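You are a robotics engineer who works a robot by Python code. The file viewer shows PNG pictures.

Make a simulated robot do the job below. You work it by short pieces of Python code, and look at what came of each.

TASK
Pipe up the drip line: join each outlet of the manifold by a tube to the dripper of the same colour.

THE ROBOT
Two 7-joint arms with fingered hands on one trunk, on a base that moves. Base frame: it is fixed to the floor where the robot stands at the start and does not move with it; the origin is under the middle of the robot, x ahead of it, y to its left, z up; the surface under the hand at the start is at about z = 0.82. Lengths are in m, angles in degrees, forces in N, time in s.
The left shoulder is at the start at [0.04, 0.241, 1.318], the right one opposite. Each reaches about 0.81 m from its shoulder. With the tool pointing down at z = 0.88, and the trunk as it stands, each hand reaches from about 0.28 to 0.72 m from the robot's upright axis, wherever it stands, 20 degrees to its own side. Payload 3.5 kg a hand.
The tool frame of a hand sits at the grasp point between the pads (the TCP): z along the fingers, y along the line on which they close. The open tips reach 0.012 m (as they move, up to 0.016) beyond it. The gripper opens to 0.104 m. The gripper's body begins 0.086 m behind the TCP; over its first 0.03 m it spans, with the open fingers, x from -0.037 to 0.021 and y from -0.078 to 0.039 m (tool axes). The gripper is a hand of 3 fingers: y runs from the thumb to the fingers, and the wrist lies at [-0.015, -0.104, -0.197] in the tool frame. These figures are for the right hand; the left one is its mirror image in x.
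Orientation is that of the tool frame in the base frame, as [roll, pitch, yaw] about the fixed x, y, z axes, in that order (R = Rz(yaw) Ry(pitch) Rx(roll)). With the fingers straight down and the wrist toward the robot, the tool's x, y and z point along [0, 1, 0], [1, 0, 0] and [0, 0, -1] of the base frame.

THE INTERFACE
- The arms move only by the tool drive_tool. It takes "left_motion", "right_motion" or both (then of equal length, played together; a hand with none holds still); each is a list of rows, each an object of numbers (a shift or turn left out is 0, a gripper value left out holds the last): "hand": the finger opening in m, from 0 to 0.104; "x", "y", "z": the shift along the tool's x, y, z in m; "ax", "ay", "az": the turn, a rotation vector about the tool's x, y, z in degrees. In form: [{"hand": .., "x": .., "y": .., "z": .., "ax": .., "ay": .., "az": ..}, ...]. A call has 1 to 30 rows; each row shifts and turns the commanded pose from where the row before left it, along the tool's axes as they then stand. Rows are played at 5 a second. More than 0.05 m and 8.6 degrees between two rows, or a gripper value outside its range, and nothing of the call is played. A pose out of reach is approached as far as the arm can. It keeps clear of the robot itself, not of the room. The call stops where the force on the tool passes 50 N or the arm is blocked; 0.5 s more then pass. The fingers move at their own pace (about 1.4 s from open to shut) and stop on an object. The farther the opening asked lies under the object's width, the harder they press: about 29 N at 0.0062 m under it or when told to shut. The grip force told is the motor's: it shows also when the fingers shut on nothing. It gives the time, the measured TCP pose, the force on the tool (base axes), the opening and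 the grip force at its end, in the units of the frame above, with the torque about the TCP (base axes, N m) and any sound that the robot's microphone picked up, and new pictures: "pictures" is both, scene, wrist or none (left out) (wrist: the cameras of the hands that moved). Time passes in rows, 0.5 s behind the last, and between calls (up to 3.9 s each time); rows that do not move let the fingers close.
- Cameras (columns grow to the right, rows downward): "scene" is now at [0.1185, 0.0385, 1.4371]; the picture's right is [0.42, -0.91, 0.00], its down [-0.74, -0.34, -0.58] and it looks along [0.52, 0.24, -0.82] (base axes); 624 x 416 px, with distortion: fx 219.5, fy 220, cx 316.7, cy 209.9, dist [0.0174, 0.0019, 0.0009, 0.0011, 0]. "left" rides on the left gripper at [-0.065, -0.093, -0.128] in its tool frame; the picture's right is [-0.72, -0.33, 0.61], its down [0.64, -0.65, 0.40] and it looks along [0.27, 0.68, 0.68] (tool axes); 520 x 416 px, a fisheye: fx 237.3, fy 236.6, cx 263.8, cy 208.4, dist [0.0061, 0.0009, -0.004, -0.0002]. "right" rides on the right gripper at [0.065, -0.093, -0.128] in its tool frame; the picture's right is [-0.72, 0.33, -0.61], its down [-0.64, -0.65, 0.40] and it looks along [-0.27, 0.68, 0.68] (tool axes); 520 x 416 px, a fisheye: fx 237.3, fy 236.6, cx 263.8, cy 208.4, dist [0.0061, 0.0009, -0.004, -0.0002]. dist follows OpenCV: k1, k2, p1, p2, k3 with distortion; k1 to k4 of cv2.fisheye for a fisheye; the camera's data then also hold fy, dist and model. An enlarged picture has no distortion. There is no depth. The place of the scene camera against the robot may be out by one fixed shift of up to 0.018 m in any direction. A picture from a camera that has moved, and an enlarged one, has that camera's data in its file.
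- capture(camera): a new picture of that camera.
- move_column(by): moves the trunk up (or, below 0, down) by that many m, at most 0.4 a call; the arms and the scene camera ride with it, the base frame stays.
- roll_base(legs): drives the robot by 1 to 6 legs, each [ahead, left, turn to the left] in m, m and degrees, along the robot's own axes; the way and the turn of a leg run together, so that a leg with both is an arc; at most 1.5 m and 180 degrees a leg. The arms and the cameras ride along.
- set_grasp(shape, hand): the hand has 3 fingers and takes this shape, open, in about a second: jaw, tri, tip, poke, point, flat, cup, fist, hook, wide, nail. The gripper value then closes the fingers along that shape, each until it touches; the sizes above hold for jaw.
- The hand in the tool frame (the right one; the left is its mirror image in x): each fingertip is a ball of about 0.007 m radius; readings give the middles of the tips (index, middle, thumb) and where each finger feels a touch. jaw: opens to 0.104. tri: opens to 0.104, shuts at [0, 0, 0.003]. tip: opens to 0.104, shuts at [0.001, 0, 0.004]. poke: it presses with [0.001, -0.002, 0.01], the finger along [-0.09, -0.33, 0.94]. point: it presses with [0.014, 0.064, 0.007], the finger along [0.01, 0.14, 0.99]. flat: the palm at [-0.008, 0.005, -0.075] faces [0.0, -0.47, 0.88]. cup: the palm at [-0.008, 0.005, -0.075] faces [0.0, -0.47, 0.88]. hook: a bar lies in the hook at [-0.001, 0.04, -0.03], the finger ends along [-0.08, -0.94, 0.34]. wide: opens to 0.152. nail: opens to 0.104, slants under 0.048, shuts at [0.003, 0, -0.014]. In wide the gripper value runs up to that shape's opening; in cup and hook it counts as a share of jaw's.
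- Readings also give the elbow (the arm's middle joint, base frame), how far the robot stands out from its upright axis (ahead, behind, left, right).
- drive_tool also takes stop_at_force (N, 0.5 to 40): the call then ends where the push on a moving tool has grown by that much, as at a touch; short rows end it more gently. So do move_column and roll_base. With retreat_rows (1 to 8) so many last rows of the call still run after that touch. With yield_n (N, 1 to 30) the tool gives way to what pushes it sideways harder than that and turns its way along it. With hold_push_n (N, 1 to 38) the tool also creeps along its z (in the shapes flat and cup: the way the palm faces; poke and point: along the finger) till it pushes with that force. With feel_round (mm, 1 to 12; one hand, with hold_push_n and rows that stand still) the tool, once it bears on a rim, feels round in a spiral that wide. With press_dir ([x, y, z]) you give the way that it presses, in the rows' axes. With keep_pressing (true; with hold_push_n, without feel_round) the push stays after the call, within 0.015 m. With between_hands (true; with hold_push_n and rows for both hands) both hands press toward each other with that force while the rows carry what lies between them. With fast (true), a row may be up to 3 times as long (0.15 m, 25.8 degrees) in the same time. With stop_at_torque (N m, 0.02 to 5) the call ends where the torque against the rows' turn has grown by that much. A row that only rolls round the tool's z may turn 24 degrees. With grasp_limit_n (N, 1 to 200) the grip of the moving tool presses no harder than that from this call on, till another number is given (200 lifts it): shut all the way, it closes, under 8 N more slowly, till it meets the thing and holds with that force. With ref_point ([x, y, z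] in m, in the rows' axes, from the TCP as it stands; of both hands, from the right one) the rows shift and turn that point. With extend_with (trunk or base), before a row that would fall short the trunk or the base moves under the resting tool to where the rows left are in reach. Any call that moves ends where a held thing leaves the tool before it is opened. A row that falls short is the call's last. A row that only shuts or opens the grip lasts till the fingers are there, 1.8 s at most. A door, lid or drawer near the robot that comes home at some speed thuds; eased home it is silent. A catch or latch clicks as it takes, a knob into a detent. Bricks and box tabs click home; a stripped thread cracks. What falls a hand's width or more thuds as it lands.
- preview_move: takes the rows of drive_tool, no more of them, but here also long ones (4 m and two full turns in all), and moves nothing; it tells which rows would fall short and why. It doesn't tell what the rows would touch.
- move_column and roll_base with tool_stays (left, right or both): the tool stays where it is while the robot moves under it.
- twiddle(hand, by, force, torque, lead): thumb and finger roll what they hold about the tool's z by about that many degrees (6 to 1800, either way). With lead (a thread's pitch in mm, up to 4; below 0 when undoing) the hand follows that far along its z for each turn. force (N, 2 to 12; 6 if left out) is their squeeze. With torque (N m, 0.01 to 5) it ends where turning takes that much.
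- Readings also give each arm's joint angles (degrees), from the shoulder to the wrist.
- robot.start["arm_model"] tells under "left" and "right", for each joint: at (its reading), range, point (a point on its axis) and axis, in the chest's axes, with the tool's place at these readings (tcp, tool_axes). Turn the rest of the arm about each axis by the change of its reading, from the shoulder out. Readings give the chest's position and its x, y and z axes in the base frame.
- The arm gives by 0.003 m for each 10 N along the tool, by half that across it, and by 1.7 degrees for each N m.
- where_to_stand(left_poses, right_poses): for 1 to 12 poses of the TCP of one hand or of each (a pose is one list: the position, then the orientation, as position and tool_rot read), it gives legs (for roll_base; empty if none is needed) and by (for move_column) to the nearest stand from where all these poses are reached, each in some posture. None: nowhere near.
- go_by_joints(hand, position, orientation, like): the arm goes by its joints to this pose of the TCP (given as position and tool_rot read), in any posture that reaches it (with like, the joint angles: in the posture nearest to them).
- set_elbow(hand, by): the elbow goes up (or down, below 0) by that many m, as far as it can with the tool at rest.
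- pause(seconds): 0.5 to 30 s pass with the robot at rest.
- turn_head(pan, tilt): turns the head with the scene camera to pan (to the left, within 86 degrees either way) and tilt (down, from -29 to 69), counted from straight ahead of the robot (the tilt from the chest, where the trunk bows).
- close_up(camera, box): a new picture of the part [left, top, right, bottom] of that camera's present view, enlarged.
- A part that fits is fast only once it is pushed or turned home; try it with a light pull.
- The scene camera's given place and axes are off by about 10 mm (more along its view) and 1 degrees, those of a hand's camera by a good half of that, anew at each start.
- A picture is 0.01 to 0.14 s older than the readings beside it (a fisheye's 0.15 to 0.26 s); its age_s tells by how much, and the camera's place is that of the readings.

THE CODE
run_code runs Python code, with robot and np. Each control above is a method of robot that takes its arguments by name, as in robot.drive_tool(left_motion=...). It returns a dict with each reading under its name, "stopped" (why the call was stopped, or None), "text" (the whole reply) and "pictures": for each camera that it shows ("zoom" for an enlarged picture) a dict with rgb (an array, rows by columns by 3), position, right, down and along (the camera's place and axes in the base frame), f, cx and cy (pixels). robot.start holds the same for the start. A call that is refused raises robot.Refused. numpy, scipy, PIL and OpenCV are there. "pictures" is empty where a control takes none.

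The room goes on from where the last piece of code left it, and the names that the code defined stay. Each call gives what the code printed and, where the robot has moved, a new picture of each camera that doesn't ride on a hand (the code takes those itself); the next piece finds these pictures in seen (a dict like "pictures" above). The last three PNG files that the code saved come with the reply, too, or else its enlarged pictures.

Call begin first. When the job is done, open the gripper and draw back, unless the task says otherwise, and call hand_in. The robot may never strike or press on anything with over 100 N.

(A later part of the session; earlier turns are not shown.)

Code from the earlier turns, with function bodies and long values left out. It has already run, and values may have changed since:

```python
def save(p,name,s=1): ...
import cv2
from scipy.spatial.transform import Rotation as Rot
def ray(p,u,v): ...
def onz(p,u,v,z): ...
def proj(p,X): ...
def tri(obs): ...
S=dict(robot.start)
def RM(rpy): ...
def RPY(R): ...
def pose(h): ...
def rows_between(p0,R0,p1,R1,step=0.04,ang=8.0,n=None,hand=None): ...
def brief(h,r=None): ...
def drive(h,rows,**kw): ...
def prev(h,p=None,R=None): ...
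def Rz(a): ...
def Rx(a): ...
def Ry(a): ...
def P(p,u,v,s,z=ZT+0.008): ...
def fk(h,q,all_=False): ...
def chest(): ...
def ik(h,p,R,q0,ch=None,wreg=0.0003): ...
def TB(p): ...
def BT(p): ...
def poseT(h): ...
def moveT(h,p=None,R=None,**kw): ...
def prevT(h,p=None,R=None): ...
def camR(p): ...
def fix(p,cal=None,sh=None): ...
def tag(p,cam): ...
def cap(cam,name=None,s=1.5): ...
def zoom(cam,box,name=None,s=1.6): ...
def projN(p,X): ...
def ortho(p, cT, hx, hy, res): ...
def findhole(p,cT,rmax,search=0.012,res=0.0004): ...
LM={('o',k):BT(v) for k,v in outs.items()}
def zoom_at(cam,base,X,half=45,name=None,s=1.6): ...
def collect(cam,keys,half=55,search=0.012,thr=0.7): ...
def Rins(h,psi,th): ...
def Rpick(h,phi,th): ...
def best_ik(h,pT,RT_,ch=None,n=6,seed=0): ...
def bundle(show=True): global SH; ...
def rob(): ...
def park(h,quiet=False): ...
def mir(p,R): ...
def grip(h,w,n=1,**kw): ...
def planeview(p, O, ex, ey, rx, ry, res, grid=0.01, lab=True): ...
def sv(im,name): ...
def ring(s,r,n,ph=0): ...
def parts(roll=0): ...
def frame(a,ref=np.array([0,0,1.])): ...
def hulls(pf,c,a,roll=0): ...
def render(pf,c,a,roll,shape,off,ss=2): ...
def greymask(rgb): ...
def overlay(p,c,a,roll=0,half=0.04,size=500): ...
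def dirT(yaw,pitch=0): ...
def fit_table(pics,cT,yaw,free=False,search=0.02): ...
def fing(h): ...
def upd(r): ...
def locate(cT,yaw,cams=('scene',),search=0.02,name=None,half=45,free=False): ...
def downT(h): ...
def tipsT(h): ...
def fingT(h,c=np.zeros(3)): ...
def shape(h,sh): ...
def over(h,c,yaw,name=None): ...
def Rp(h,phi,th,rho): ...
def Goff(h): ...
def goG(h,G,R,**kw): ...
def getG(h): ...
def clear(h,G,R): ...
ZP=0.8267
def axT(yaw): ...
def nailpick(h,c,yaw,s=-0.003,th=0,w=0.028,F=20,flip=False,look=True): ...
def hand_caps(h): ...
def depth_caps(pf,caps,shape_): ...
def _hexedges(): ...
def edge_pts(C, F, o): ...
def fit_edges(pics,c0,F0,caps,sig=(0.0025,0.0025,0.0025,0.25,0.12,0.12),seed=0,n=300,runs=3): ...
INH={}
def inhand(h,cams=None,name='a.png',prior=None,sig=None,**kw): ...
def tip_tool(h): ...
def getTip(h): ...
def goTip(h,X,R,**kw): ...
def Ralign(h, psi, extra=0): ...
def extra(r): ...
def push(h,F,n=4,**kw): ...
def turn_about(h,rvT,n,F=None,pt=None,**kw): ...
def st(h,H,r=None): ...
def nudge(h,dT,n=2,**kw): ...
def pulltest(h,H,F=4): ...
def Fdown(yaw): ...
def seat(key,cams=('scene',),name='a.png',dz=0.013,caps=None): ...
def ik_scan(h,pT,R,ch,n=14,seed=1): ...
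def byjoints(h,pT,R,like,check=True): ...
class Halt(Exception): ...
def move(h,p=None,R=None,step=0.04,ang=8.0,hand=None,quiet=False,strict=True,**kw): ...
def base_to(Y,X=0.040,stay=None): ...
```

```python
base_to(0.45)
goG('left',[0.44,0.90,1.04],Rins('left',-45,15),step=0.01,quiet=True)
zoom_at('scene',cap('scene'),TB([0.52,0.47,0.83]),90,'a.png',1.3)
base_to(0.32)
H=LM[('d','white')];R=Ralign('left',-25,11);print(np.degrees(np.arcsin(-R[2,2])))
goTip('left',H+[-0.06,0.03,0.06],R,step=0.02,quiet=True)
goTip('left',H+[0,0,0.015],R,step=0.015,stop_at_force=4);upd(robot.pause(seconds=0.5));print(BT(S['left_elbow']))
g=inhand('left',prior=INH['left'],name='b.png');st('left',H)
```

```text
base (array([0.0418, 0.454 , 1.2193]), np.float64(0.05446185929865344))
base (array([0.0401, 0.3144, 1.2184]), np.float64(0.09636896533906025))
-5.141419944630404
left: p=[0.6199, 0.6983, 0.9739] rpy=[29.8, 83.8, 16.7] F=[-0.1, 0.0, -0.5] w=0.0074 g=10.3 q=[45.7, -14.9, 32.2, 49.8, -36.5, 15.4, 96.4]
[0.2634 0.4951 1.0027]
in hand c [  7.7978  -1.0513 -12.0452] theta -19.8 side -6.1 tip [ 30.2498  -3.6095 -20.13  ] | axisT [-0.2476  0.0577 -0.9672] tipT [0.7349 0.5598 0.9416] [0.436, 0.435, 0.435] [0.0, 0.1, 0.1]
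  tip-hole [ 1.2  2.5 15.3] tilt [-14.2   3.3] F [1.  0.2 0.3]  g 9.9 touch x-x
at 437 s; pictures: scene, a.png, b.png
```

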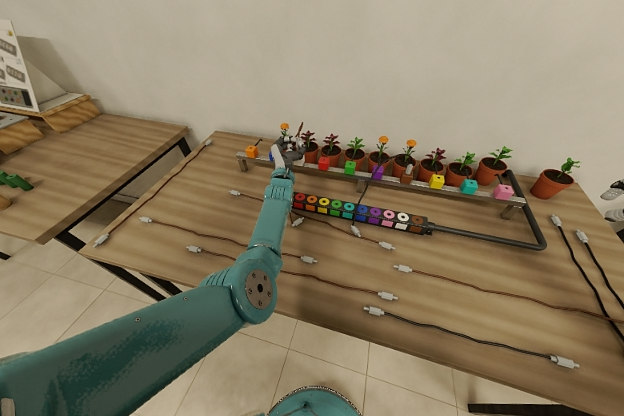

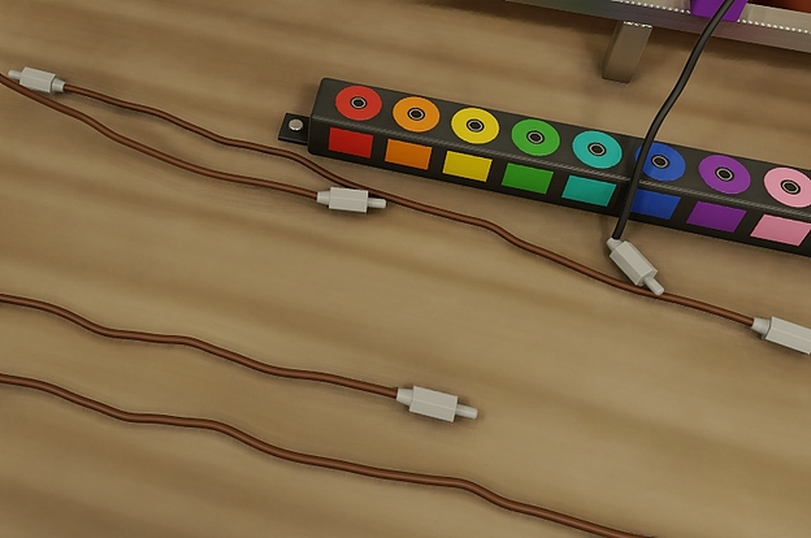

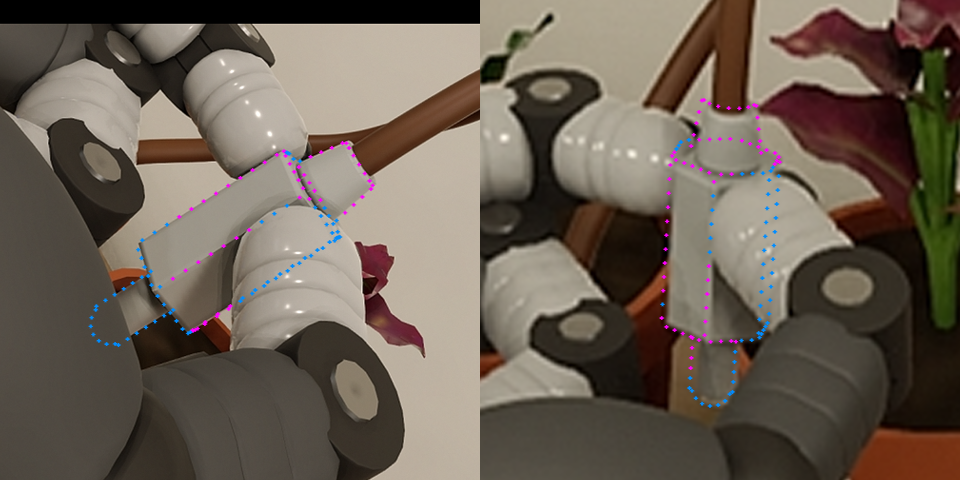

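```python
zoom_at('scene',cap('scene'),TB([0.68,0.56,0.92]),70,'a.png',1.5)
R=poseT('left')[1]
r=goTip('left',H+[0,0,0.005],R,step=0.005,stop_at_force=3,quiet=True);st('left',H,r)
r=goTip('left',H+[0,0,-0.008],R,step=0.0015,stop_at_force=2,quiet=True);st('left',H,r)
g=inhand('left',prior=INH['left'],name='b.png');st('left',H)
```

```text
tip-hole [0.9 0.6 3.7] tilt [-14.2   3.3] F [-1.   0.7  0.1]  g 10.0 touch x-x 
  tip-hole [-1.2  0.3 -5.7] tilt [-14.3   3.3] F [0.4 0.2 0.8]  g 12.0 touch x-x stopped in row 8 (left hand): the force on the tool changed by as much as w
   >> stopped in row 8 (left hand): the force on the tool changed by as much as was asked; the commanded pose now lies on the row's line, as far along as the tool got
in hand c [ 8.6171 -0.6662 -9.694 ] theta -22.5 side -2.7 tip [ 30.7649  -1.8152 -18.8675] | axisT [-0.2665  0.1307 -0.9549] tipT [0.7345 0.5587 0.9203] [0.489, 0.489, 0.488] [0.0, 0.0, 0.0]
  tip-hole [ 0.8  1.4 -6. ] tilt [-15.3   7.5] F [0.4 0.2 0.8]  g 12.0 touch x-x
at 440 s; pictures: scene, a.png, b.png
```

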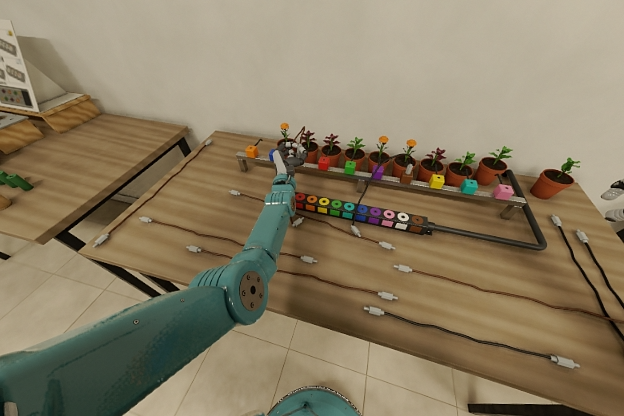

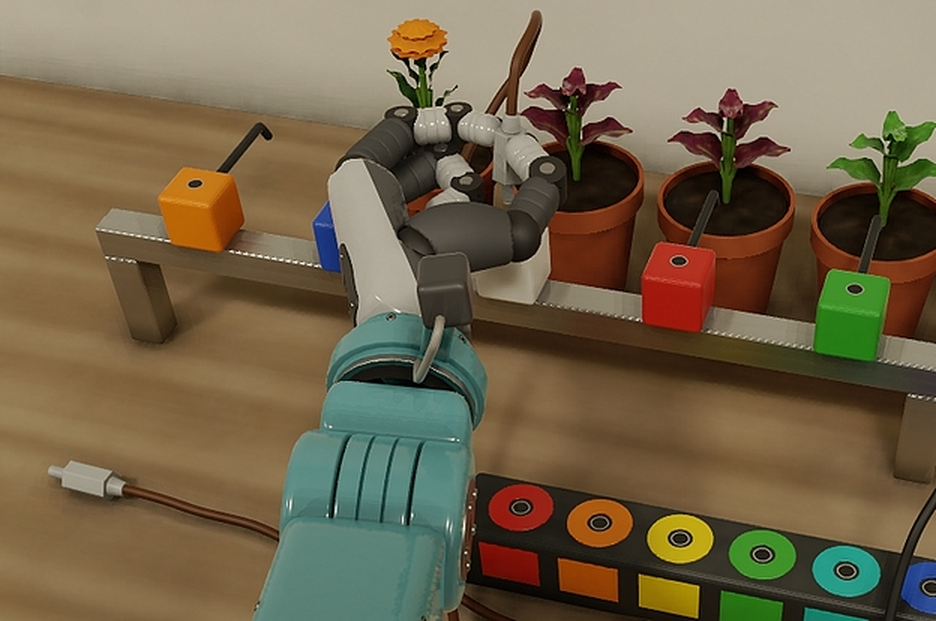

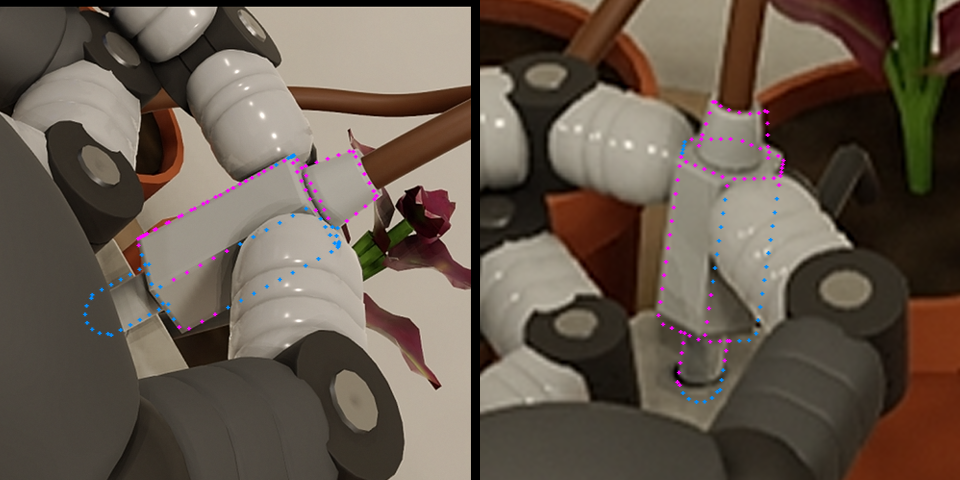

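```python
def slide(h,dT,rvT=(0,0,0),n=5,F=4):
    p,R=poseT(h);rows=[];Rk=R.copy();w=R.T@np.array(rvT,float)/n
    for i in range(n):
        t=Rk.T@np.array(dT,float)/n;rows.append(dict(x=float(t[0]),y=float(t[1]),z=float(t[2]),ax=float(w[0]),ay=float(w[1]),az=float(w[2])));Rk=Rk@Rot.from_rotvec(np.radians(w)).as_matrix()
    return upd(robot.drive_tool(**{h+'_motion':rows+[{}]*2},ref_point=[float(x) for x in Goff(h)],hold_push_n=F,press_dir=downT(h)))
def leftax(psi): return np.array([-np.sin(np.radians(psi)),np.cos(np.radians(psi)),0])
def reprior(h,H,depth=None):
    # plug guessed to run from the hole to the grip
    p,R=poseT(h);ct,Ft=INH[h];T=np.array(S[h+'_fingertips']);g=(T[0]+T[2])/2;g=ct+Ft[:,0]*((g-ct)@Ft[:,0])
    a=R.T@(H+[0,0,-0.003]-p)-g;a/=np.linalg.norm(a);v=np.cross(Ft[:,0],a);Q=Rot.from_rotvec(v/max(np.linalg.norm(v),1e-9)*np.arcsin(min(1,np.linalg.norm(v)))).as_matrix()
    return g+Q@(ct-g),Q@Ft
r=slide('left',[-0.004,0.002,0],F=3);st('left',H,r)
r=slide('left',[-0.004,0.002,0],5*leftax(-25),F=3);st('left',H,r)
g=inhand('left',prior=reprior('left',H),name='b.png');st('left',H)
```

```text
tip-hole [-1.5  3.  -6.8] tilt [-15.1   7.4] F [ 2.1 -0.8  3.4]  lever mm [ 1. 15.] g 21.7 touch x-x 
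  tip-hole [-8.1  5.2 -6.5] tilt [-19.3   9.7] F [ 3.9 -1.5  3.7]  lever mm [16. -5.] g 21.4 touch x-x 
in hand c [ 7.0047 -0.4494 -7.6948] theta 3.6 side 0.9 tip [30.9537 -0.0717 -6.1772] | axisT [ 0.0944  0.0398 -0.9947] tipT [0.7379 0.5586 0.9198] [0.441, 0.44, 0.438] [0.0, 0.2, 0.2]
  tip-hole [ 4.2  1.3 -6.5] tilt [5.4 2.3] F [ 3.9 -1.5  3.7]  lever mm [ 4. -1.] g 21.4 touch x-x
at 443 s; pictures: scene, b.png
```

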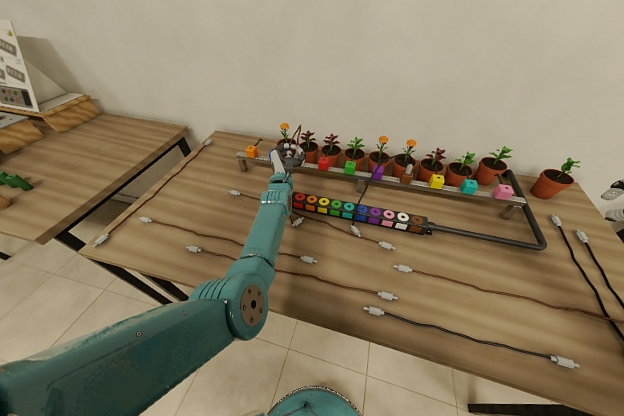

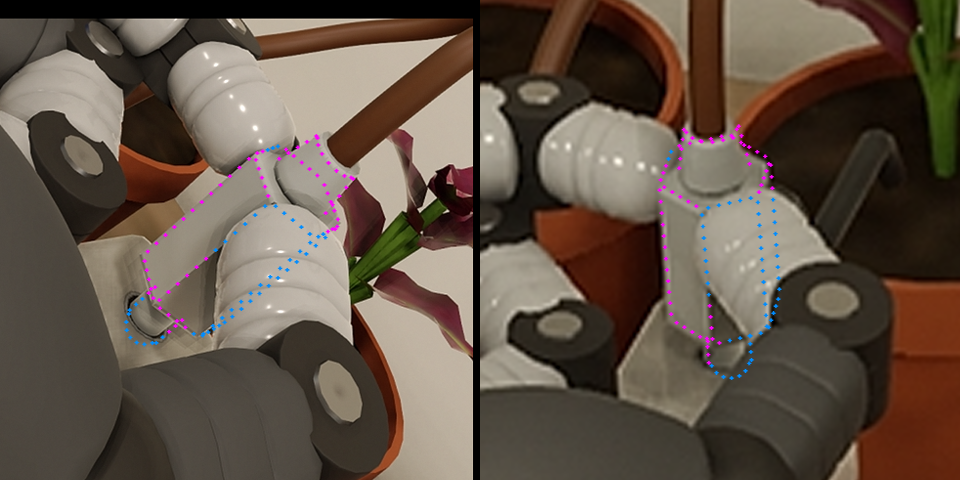

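```python
r=slide('left',[0.002,0.0,0],3*leftax(-25),n=3,F=6);st('left',H,r)
def drive_home(h,H,Fs=(10,15,19)):
    snapped=False
    for F in Fs:
        r=push(h,F,5);st(h,H,r)
        if 'snap' in r['text']: snapped=True;break
        if r['stopped']: break
    if snapped: r=push(h,13,4);st(h,H,r)
    return snapped
print(drive_home('left',H))
g=inhand('left',prior=INH['left'],name='b.png');st('left',H)
```

```text
tip-hole [ 4.3  2.2 -7.9] tilt [2.9 3.3] F [ 4.1 -1.4  3.2]  lever mm [-19.  -1.] g 21.8 touch x-x 
  tip-hole [ 5.1  2.9 -9.6] tilt [3.2 3.3] F [ 2.7 -0.4  7.5]  lever mm [-6. -2.] g 21.7 touch x-x 
  tip-hole [  5.5   3.1 -15.5] tilt [3.5 3.4] F [ 3.9  0.6 10.2]  lever mm [-11.  -6.] g 22.5 touch x-x 
   >> heard: snap
  tip-hole [  5.4   3.4 -16. ] tilt [3.6 3.4] F [ 3.6  0.5 13.6]  lever mm [-8. -3.] g 22.0 touch x-x 
True
in hand c [ 7.3213  0.4896 -7.4797] theta -1.6 side -3.4 tip [31.2692 -0.942  -8.1482] | axisT [-0.0516  0.0295 -0.9982] tipT [0.7371 0.5608 0.9099] [0.425, 0.425, 0.416] [0.0, 0.0, 0.8]
  tip-hole [  3.3   3.5 -16.4] tilt [-3.   1.7] F [ 3.6  0.5 13.6]  lever mm [-6. -3.] g 22.0 touch x-x
at 448 s; pictures: scene, b.png
```

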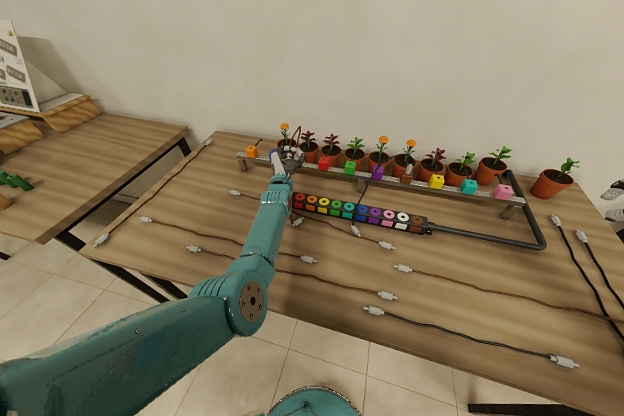

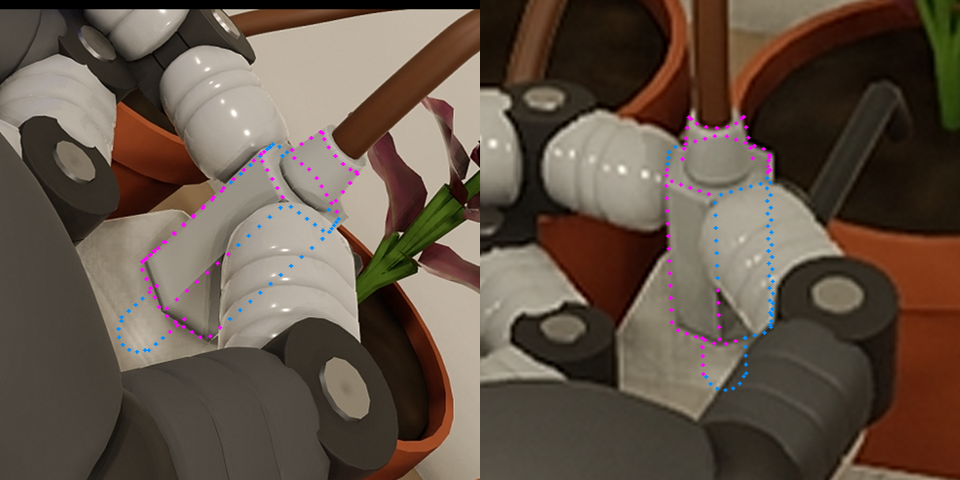

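```python
def release(h,psi,up=0.06,back=0.09):
    r=push(h,3,4);r=grip(h,0.032,3,grasp_limit_n=200);extra(r)
    p,R=poseT(h);moveT(h,p-0.03*axT(psi)+[0,0,0.006],R,step=0.01,quiet=True,stop_at_force=6)
    p,R=poseT(h);moveT(h,p-(back-0.03)*axT(psi)+[0,0,up],R,step=0.02,quiet=True)
release('left',-25)
def rest(h):
    c,hd=rob();s=1 if h=='left' else -1
    return moveT(h,[0.47,c[1]+0.33*s,1.10],Rins(h,-65*s,65))
rest('left')
upd(robot.turn_head(pan=5,tilt=48))
g=seat(('d','white'),('scene',))
zoom_at('scene',cap('scene'),TB([0.60,0.45,0.86]),120,'b.png',1.7)
```

```text
left: p=[0.3249, 0.7326, 1.1011] rpy=[179.9, 24.8, 126.7] F=[0.3, -0.9, 0.1] w=0.0321 g=0.1 q=[36.6, 66.3, -5.6, 126.7, 62.2, -86.9, 69.7]
('d', 'white') centre-hole [-0.  -0.1 11.5] gap -0.5 tilt [-1.8  1. ] vertex 12 [0.47, 0.472, 0.45]
at 458 s; pictures: scene, a.png, b.png
```

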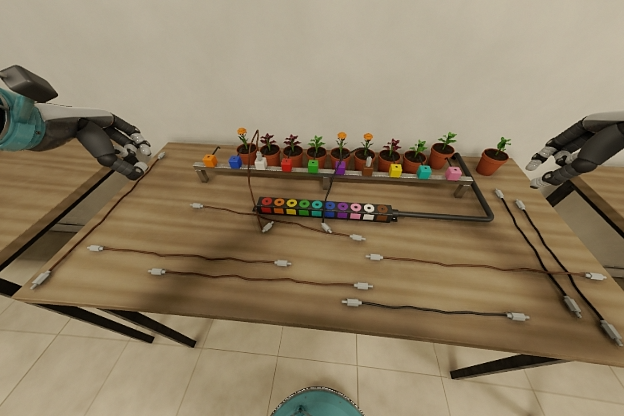

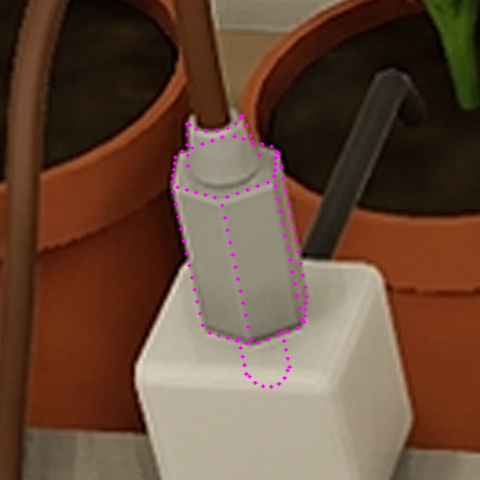

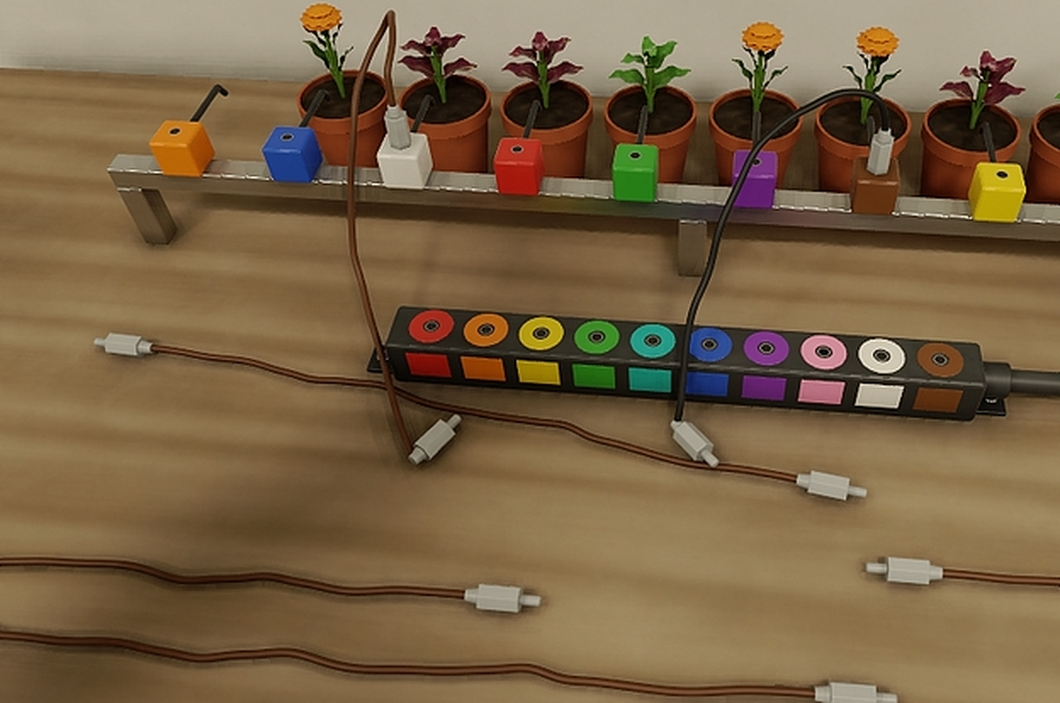

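```python
base_to(0.58);upd(robot.turn_head(pan=-15,tilt=48))
fK=locate([0.565,0.335],-140,name='a.png');fW=locate([0.54,0.49],-35,name='b.png')
rest('right')
for f_ in(fK,fW):
    print(prevT('right',f_['c']+[0,0,0.03],Rpick('right',f_['yaw'],0))['text'][:300])
def topview(name='c.png',cT=(0.50,0.36),hx=0.22,hy=0.40,res=0.0007):
    b=cap('scene');uv=np.array([proj(fix(b),TB([cT[0]+i*hx,cT[1]+j*hy,ZP])) for i in(-1,1) for j in(-1,1)]);lo=np.maximum(uv.min(0),0);hi=np.minimum(uv.max(0),[624,416])
    z=zoom('scene',[lo[0],lo[1],hi[0],hi[1]]);im,G,uv=ortho(z,[cT[0],cT[1],ZP],hx,hy,res);im=im.copy();ov=im.copy()
    for X in np.arange(0.3,1.0,0.05):
        i=int(round((G[0,0,0]-X)/res))
        if 0<=i<len(im): cv2.line(ov,(0,i),(im.shape[1],i),(0,255,255),1);[cv2.putText(q,f'{X:.2f}',(2,i-2),0,0.42,(255,255,0),1) for q in(im,ov)]
    for Y in np.arange(-0.4,1.15,0.05):
        j=int(round((G[0,0,1]-Y)/res))
        if 0<=j<im.shape[1]: cv2.line(ov,(j,0),(j,len(im)),(0,255,255),1);[cv2.putText(q,f'{Y:.2f}',(j+2,len(im)-4),0,0.42,(255,255,0),1) for q in(im,ov)]
    sv(cv2.addWeighted(im,0.78,ov,0.22,0),name)
topview(cT=(0.53,0.36),hx=0.17,hy=0.33)
```

```text
base (array([0.0413, 0.5814, 1.2182]), np.float64(0.07823580310059519))
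plug [0.5623 0.3354 0.8267] yaw -136.3 score 0.82
plug [0.5495 0.5058 0.8267] yaw -30.3 score 0.81
right: p=[0.4058, 0.3449, 1.102] rpy=[-179.9, -25.1, 76.9] F=[0.6, 0.4, 0.2] w=0.0329 g=0.1 q=[45.7, 78.6, -21.4, 127.4, 66.9, -75.1, 76.3]
every row is in reach
right fingertips at the last pose, as now bent (base frame): [[0.5, 0.431, 0.852], [0.473, 0.439, 0.903], [0.463, 0.457, 0.853]]
every row is in reach
right fingertips at the last pose, as now bent (base frame): [[0.44, 0.628, 0.851], [0.44, 0.601, 0.902], [0.426, 0.586, 0.852]]
at 462 s; pictures: scene, a.png, b.png, c.png
```

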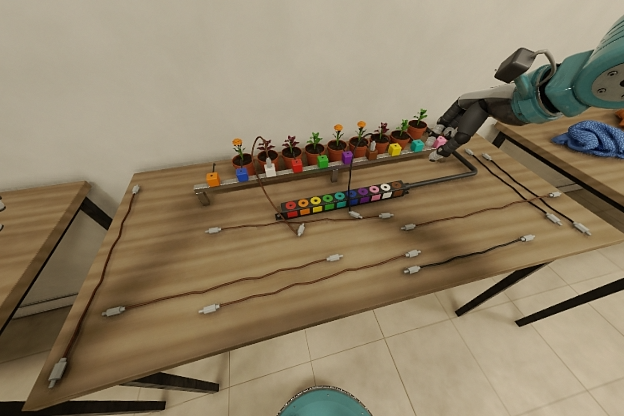

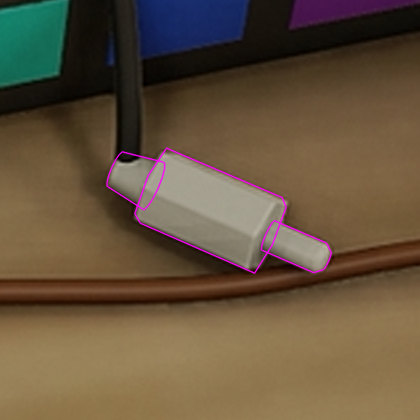

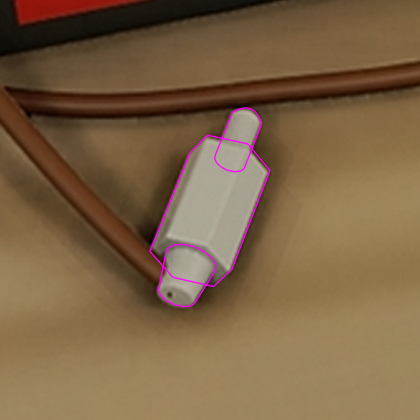

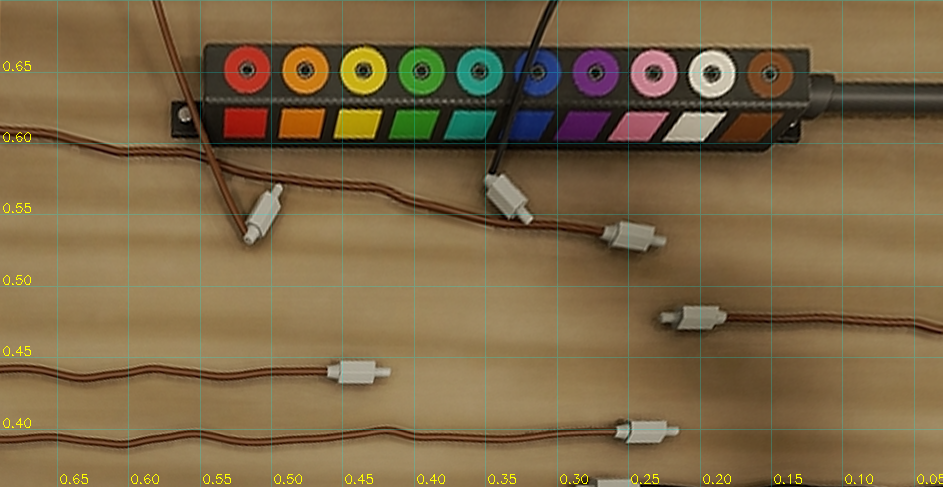

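```python
def putdown(h,c,yaw,z=0.03,flip=False,via=True):
    ya=yaw+(180 if flip else 0);R=Rpick(h,ya,0);c=np.array([c[0],c[1],ZP])
    if via: G=getG(h);goG(h,[G[0],G[1],max(G[2],ZP+z)],poseT(h)[1],step=0.015,quiet=True)
    goG(h,c+[0,0,z],R,step=0.02,ang=6,quiet=True)
    goG(h,c+[0,0,0.010],R,step=0.01,quiet=True)
    goG(h,c+[0,0,0.0],R,step=0.002,stop_at_force=1.5,quiet=True)
    grip(h,0.03,3,grasp_limit_n=200);p,R=poseT(h);moveT(h,p+[0,0,0.07],R,step=0.02,quiet=True)
f=locate([0.534,0.247],-98,name='b.png')
ok=nailpick('right',f['c'],f['yaw'],s=-0.001,F=14);print(ok)
if ok: putdown('right',[0.468,0.335],-130)
rest('right')
topview(cT=(0.53,0.36),hx=0.17,hy=0.33)
```

```text
plug [0.5345 0.2475 0.8267] yaw -98.4 score 0.70
plug [0.5349 0.2486 0.8267] yaw -99.5 score 0.70
  w 0.0279 g 0.0 F [-1.0, -0.1, 1.7] | idx [22.3, -4.5, -0.1] [19.3, 0.4, -6.0] | mid  None | th [-19.4, 2.9, 0.5] None
  w 0.0119 g 4.5 F [-0.4, -1.5, 3.6] | idx [14.6, -1.5, -0.6] [12.7, -0.2, -2.5] | mid  None | th [-11.6, 2.2, 0.8] [-6.1, 1.7, 0.3]
  w 0.0094 g 14.2 F [-1.6, 0.5, -1.1] | idx [9.8, -0.7, -1.2] [6.6, 0.7, 0.4] | mid  None | th [-13.3, 2.8, 0.2] [-9.0, 2.7, -1.8]
True
right: p=[0.4093, 0.3456, 1.0983] rpy=[180.0, -25.0, 77.2] F=[0.2, 0.4, 0.0] w=0.0306 g=0.1 q=[35.5, 62.3, -2.7, 126.9, 60.0, -90.3, 67.9]
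at 488 s; pictures: scene, b.png, a.png, c.png
```

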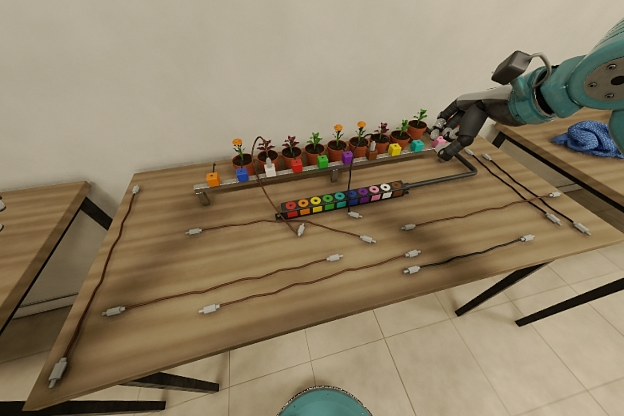

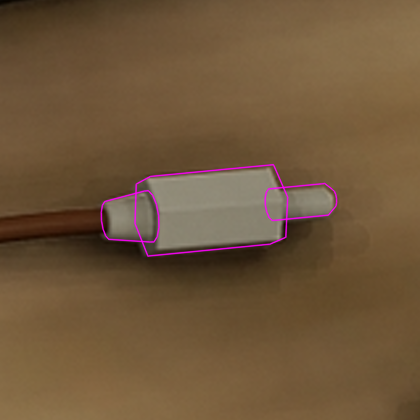

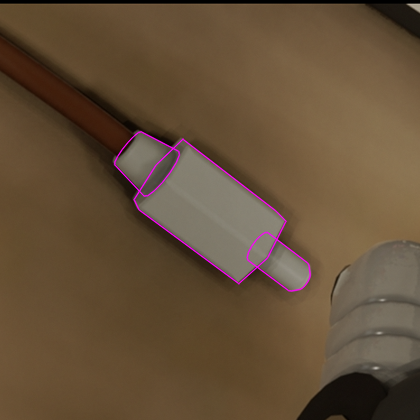

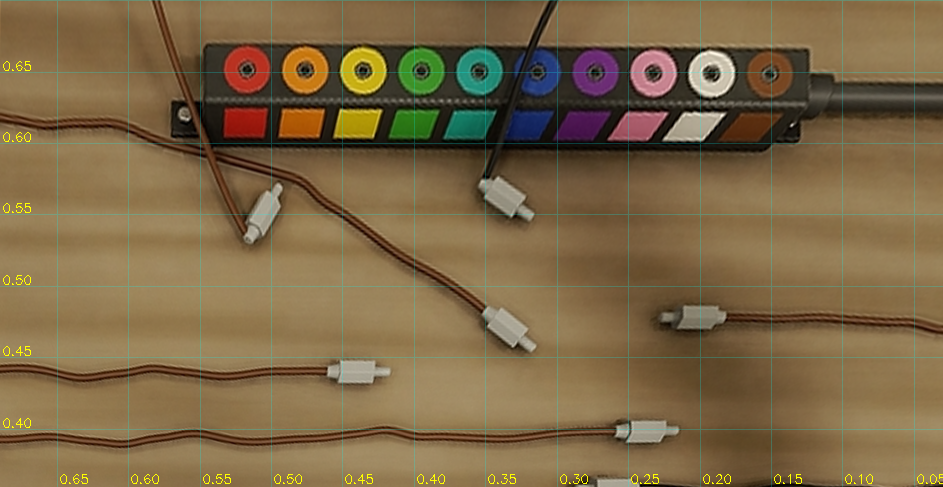

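```python
def dragplug(h,c,yaw,path,s=0.0,w=0.024,flip=False,F=3):
    shape(h,'tip');ya=yaw+(180 if flip else 0)
    goG(h,np.array([c[0],c[1],ZP+0.09]),Rpick(h,ya,0),hand=w-0.006,quiet=True,grasp_limit_n=200);grip(h,w,2)
    g=np.array([c[0],c[1],ZP])+s*axT(yaw);R=Rpick(h,ya,0)
    goG(h,g+[0,0,0.03],R,step=0.015,quiet=True,stop_at_force=3)
    goG(h,g+[0,0,0.014],R,step=0.008,quiet=True,stop_at_force=3)
    r=goG(h,g+[0,0,-0.003],R,step=0.002,stop_at_force=2.0,quiet=True);fingT(h,g)
    if getG(h)[2]>ZP+0.006: raise Halt('stopped high')
    r=grip(h,0.0,4,grasp_limit_n=F,hold_push_n=2,press_dir=downT(h));fingT(h,g)
    z=getG(h)[2]+0.0008
    for X,Y,y2 in path:
        r=goG(h,np.array([X,Y,z])+s*axT(y2),Rpick(h,y2+(180 if flip else 0),0),step=0.005,ang=3,quiet=True,strict=False);fingT(h,getG(h))
        if r['stopped']: print(r['stopped']);break
    grip(h,0.026,3,grasp_limit_n=200);p,R=poseT(h);moveT(h,p+[0,0,0.08],R,step=0.02,quiet=True)
f=locate([0.5625,0.337],-124,name='b.png')
dragplug('right',f['c'],f['yaw'],[(0.538,0.315,-115),(0.535,0.26,-92)],s=0.006)
rest('right')
topview(cT=(0.53,0.36),hx=0.17,hy=0.33)
```

```text
plug [0.5618 0.3367 0.8267] yaw -125.9 score 0.79
  w 0.0221 g 7.8 F [0.2, 0.0, 0.5] | idx [10.2, -7.7, 3.5] [5.4, -4.3, -0.1] | mid  None | th [-11.5, 7.8, 2.8] [-8.0, 4.3, -0.5]
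  w 0.0162 g 2.8 F [-0.2, 0.5, 2.5] | idx [8.9, -8.1, 1.3] [7.6, -6.6, -2.6] | mid  None | th [-13.4, 7.3, 3.0] [-8.4, 4.3, -0.6]
  w 0.0153 g 3.1 F [-0.2, 0.8, 1.9] | idx [11.6, -3.9, -0.8] [7.4, -2.5, -1.6] | mid  None | th [-13.0, 5.8, 0.3] [-7.1, 3.8, -1.6]
  w 0.015 g 3.0 F [0.3, 0.2, 1.8] | idx [12.6, 0.2, 1.2] [8.2, 0.7, -2.1] | mid  None | th [-14.2, 0.3, 0.2] [-7.4, 1.1, -1.4]
right: p=[0.408, 0.3435, 1.1014] rpy=[179.9, -24.9, 77.1] F=[0.5, 0.5, 0.7] w=0.026 g=0.0 q=[47.7, 79.2, -24.1, 126.9, 67.0, -74.0, 76.2]
at 509 s; pictures: scene, b.png, c.png
```

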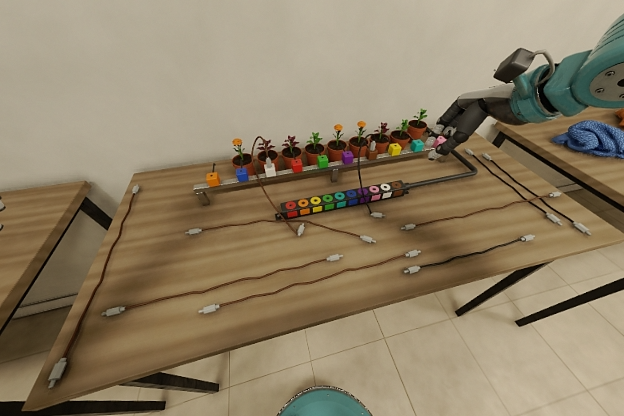

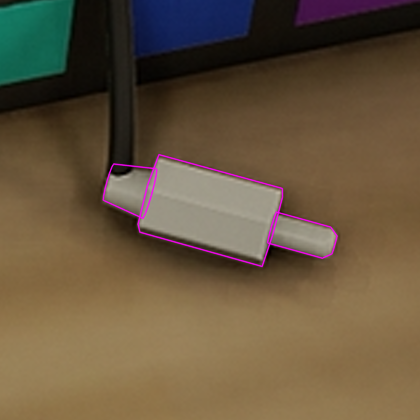

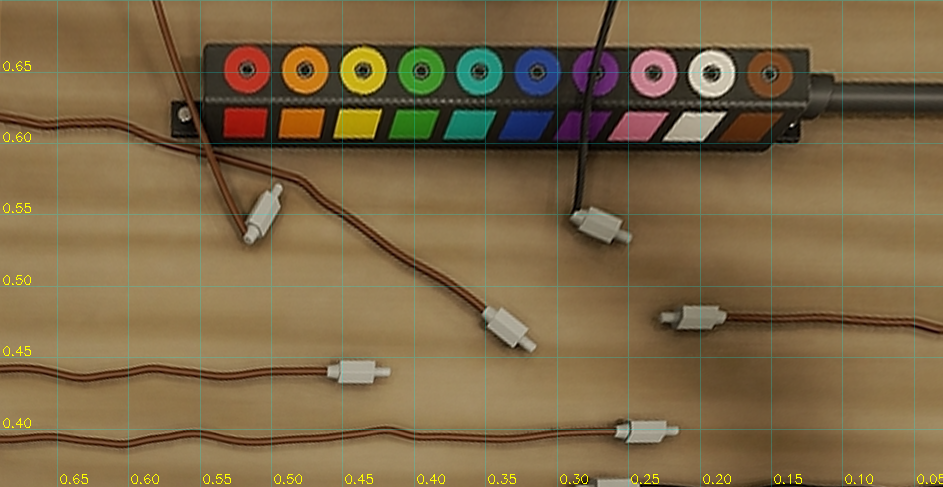

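```python
base_to(0.45)
f=locate([0.541,0.268],-112,name='b.png')
dragplug('right',f['c'],f['yaw'],[(0.540,0.20,-100),(0.543,0.075,-88)],s=-0.002,w=0.027)
rest('right')
topview(cT=(0.53,0.30),hx=0.17,hy=0.33)
```

```text
base (array([0.0406, 0.4505, 1.2181]), np.float64(-0.02694630041648516))
plug [0.5424 0.2705 0.8267] yaw -114.3 score 0.82
  w 0.0237 g 8.8 F [-0.3, 0.6, 0.2] | idx [13.1, -3.7, 3.2] [7.6, -1.6, -0.4] | mid  None | th [-12.4, 7.8, 4.2] [-6.9, 4.2, -0.4]
  w 0.0159 g 2.9 F [0.3, 0.6, 3.0] | idx [13.1, -4.2, 1.2] [10.8, -2.8, -1.6] | mid  None | th [-12.2, 7.7, 1.4] [-8.0, 7.9, -1.9]
  w 0.0163 g 3.1 F [-0.1, -0.5, -0.5] | idx [13.4, -1.5, -0.2] [7.7, 0.1, -1.7] | mid  None | th [-14.1, 3.5, -0.0] [-7.4, 2.3, -2.4]
  w 0.0149 g 3.3 F [0.5, -0.3, -0.4] | idx [13.5, 1.2, -0.2] [8.0, 1.4, -2.6] | mid  None | th [-13.0, -0.2, 0.3] [-6.6, -0.5, -3.2]
right: p=[0.4338, 0.2121, 1.1005] rpy=[-179.7, -25.0, 77.0] F=[-0.1, -0.8, 0.1] w=0.0267 g=0.0 q=[61.8, 83.5, -40.9, 126.7, 68.9, -69.1, 77.4]
at 534 s; pictures: scene, b.png, c.png
```

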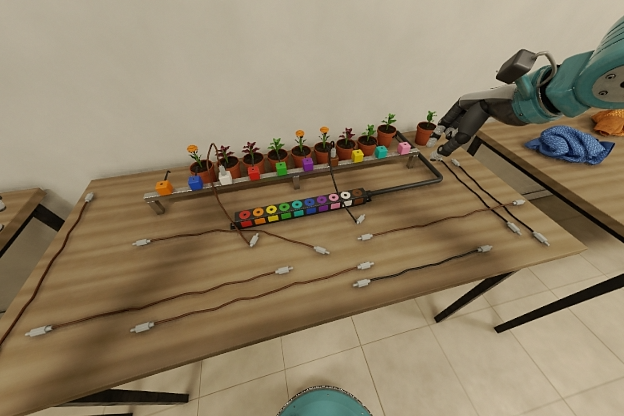

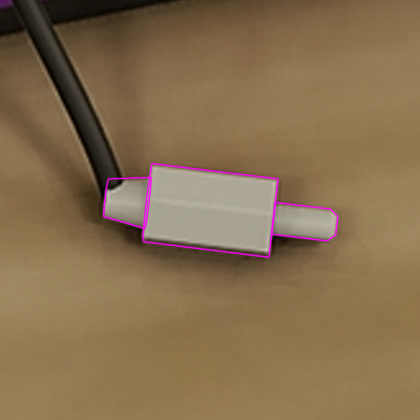

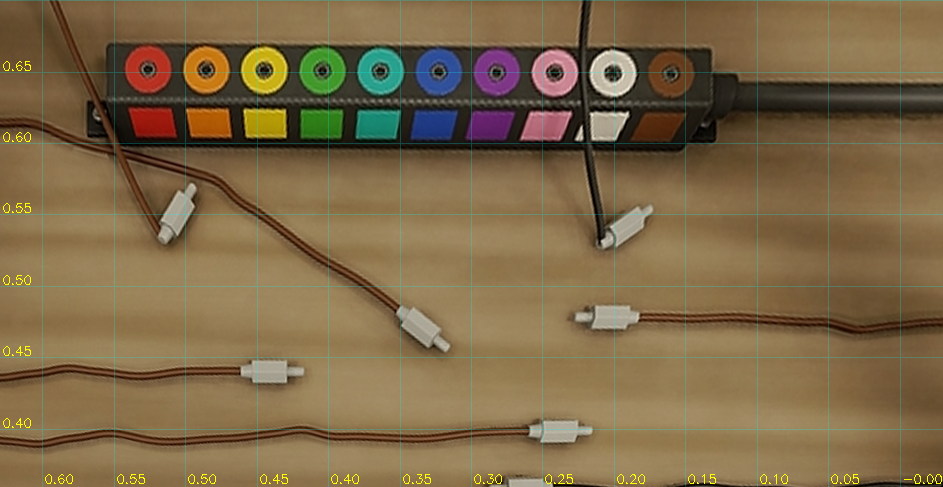

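```python
def nailpick(h,c,yaw,s=-0.004,th=0,w=0.028,F=20,flip=False,look=True,from_tip=0.0,name='a.png'):
    shape(h,'nail');grip(h,0.02,1,grasp_limit_n=200)
    ya=yaw+(180 if flip else 0)
    if look:
        goG(h,np.array([c[0],c[1],ZP+0.08])+from_tip*axT(yaw),Rpick(h,ya,0),hand=0.02,quiet=True);grip(h,0.045,2)
        f=locate(c,yaw,cams=(h,),search=0.012,name=name,half=50);c=f['c'].copy();yaw=f['yaw'];ya=yaw+(180 if flip else 0)
        if f['score']<0.5: raise Halt('poor fit')
    c=np.array([c[0],c[1],ZP]);g=c+s*axT(yaw);R=Rpick(h,ya,th);o=from_tip*axT(yaw)
    goG(h,g+o+[0,0,0.035],R,hand=w-0.006,quiet=True,step=0.02,stop_at_force=3)
    goG(h,g+o+[0,0,0.016 if not from_tip else 0.008],R,step=0.01,hand=w,quiet=True,stop_at_force=3)
    if from_tip: goG(h,g+[0,0,0.007],R,step=0.005,quiet=True,stop_at_force=3)
    r=goG(h,g+[0,0,-0.003],R,step=0.002,stop_at_force=2.0,quiet=True);fingT(h,c)
    if getG(h)[2]>ZP+0.005: raise Halt('stopped high')
    r=upd(robot.drive_tool(**{h+'_motion':[{}]*3},hold_push_n=3,press_dir=downT(h)))
    r=grip(h,0.0,4,grasp_limit_n=5,hold_push_n=3,press_dir=downT(h))
    r=grip(h,0.0,2,grasp_limit_n=10)
    p,R=poseT(h);r=moveT(h,p+[0,0,0.012],R,step=0.006,quiet=True)
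    r=grip(h,0.0,3,grasp_limit_n=F);fingT(h,getG(h))
    if r['stopped'] or not S.get(h+'_touch'): raise Halt('lost '+str(r['stopped']))
    sg=1 if h=='right' else -1;Ft=np.array([[-sg,0,0],[0,1,0],[0,0,-sg]],float);INH[h]=(Goff(h)-s*Ft[:,0]+[0,0,0.002],Ft);OFF[h]=np.zeros(3)
    return True
OFF={'left':np.zeros(3),'right':np.zeros(3)}
def getTip(h):
    p,R=poseT(h);return p+R@tip_tool(h)+OFF[h]
def goTip(h,X,R,**kw): return moveT(h,np.array(X)-R@tip_tool(h)-OFF[h],R,**kw)
def measure(h,prior=None,scene=True,name='b.png'):
    p,R=pose(h);sg=1 if h=='right' else -1;T=np.array(S[h+'_fingertips']);ct,Ft=prior or INH[h];ct=ct.copy();ct[1]=(T[0][1]+T[2][1])/2+0.0005
    a=Ft[:,0];b=np.array([0,1.,0])-a*a[1];b/=np.linalg.norm(b);F0=np.array([a,b,np.cross(a,b)]).T
    caps=hand_caps(h);z1=zoom_at(h,cap(h),p+R@ct,50)
    f=fit_edges([z1],p+R@ct,R@F0,caps,sig=(0.003,0.0005,0.003,0.25,0.16,0.06));ct=R.T@(f['c']-p);Ft=R.T@f['F'];INH[h]=(ct,Ft);a=Ft[:,0];img=f['img'];txt=''
    if scene:
        z2=zoom_at('scene',cap('scene'),f['c'],52)
        g=fit_edges([z2],f['c'],f['F'],caps,sig=(0.002,0.002,0.002,0.08,0.02,0.02),runs=2);img=np.hstack([img,g['img']])
        d=(g['c']+0.01*g['F'][:,0])-(f['c']+0.01*f['F'][:,0]);v=f['c']-fix(z2)['position'];v/=np.linalg.norm(v);d=BT(d-v*(d@v))
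        OFF[h]=d if g['scores'][0]>0.25 and np.linalg.norm(d)<0.005 else np.zeros(3);txt=' scene off %s %s'%((d*1000).round(1),g['scores'])
    print('in hand',(ct*1000).round(1),'theta %.1f side %.1f'%(np.degrees(np.arctan2(a[2],-sg*a[0])),np.degrees(np.arcsin(a[1]))),f['scores'],txt)
    if name: sv(img,name)
    return f['scores'][0]
f=locate([0.54,0.19],-55,name=None)
nailpick('right',f['c'],f['yaw'],s=-0.005,from_tip=0.02)
measure('right',scene=False)
```

```text
plug [0.5403 0.1933 0.8267] yaw -54.5 score 0.72
plug [0.5401 0.1931 0.8267] yaw -54.4 score 0.91
  w 0.0278 g 0.1 F [-0.5, -1.4, 1.5] | idx [14.8, 13.6, -0.1] [9.3, 15.0, -6.9] | mid  None | th [-20.4, -10.9, 1.6] None
  w 0.0086 g 19.9 F [0.4, 0.6, 0.2] | idx [7.6, 6.5, -0.6] [4.2, 3.6, -0.7] | mid  None | th [-12.5, -7.8, 0.6] [-7.5, -5.0, -0.7]
in hand [ -0.2  -1.9 -13.6] theta -2.4 side -2.7 [0.589, 0.589, 0.589]
at 552 s; pictures: scene, a.png, b.png
```

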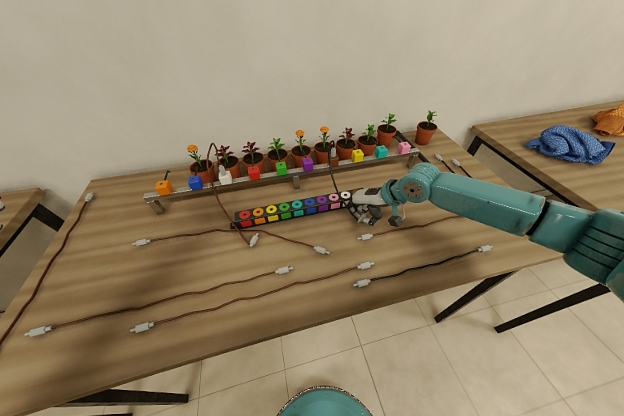

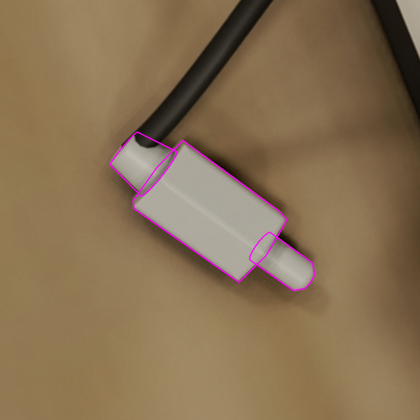

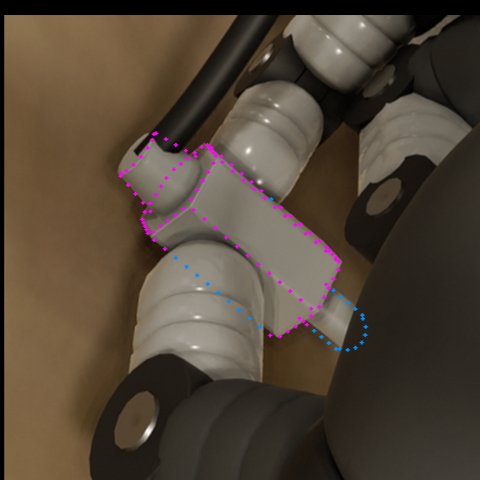

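```python
def Rentry(h,psi,thmin):
    R=Ralign(h,psi,0);th=np.degrees(np.arcsin(-R[2,2]));ex=max(0,thmin-th);return Ralign(h,psi,ex),ex
def hover(h,key,psi,thmin=None,via=True,name='b.png'):
    H=LM[key];thmin=(6 if key[0]=='o' else 1) if thmin is None else thmin
    R,ex=Rentry(h,psi,thmin)
    if via: goTip(h,H+[0,0,0.05]-0.03*axT(psi),Ralign(h,psi,ex+6),step=0.02,ang=6,quiet=True)
    goTip(h,H+[0,0,0.016],R,step=0.012,stop_at_force=4,quiet=True);upd(robot.pause(seconds=0.5))
    c,hd=rob();upd(robot.turn_head(pan=float(np.clip(np.degrees(np.arctan2(H[1]-c[1],H[0]-0.15)),-40,40)),tilt=45))
    measure(h,name=name);st(h,H);print('  q',S[h+'_joint angles'],'elbow',BT(S[h+'_elbow']))
G=getG('right');goG('right',G+[-0.005,0,0.08],poseT('right')[1],step=0.015,quiet=True)
goG('right',[0.56,0.17,0.95],Rins('right',60,45),step=0.02,ang=6,quiet=True)
hover('right',('o','brown'),25)
zoom_at('scene',cap('scene'),TB([0.60,0.19,0.88]),75,'c.png',1.5)
```

```text
in hand [  1.2  -0.6 -13.7] theta -3.3 side -2.6 [0.475, 0.471, 0.425]  scene off [-0.5 -2.2  0.6] [0.409, 0.409]
  tip-hole [-1.6 -3.8 18.1] tilt [-8.7 -3.7] F [ 0.1  0.3 -0.3]  g 20.1 touch x-x 
  q [14.3, -1.6, 4.7, 84.9, -54.7, -9.6, 136.9] elbow [0.1277 0.2145 0.9195]
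at 562 s; pictures: scene, b.png, c.png
```

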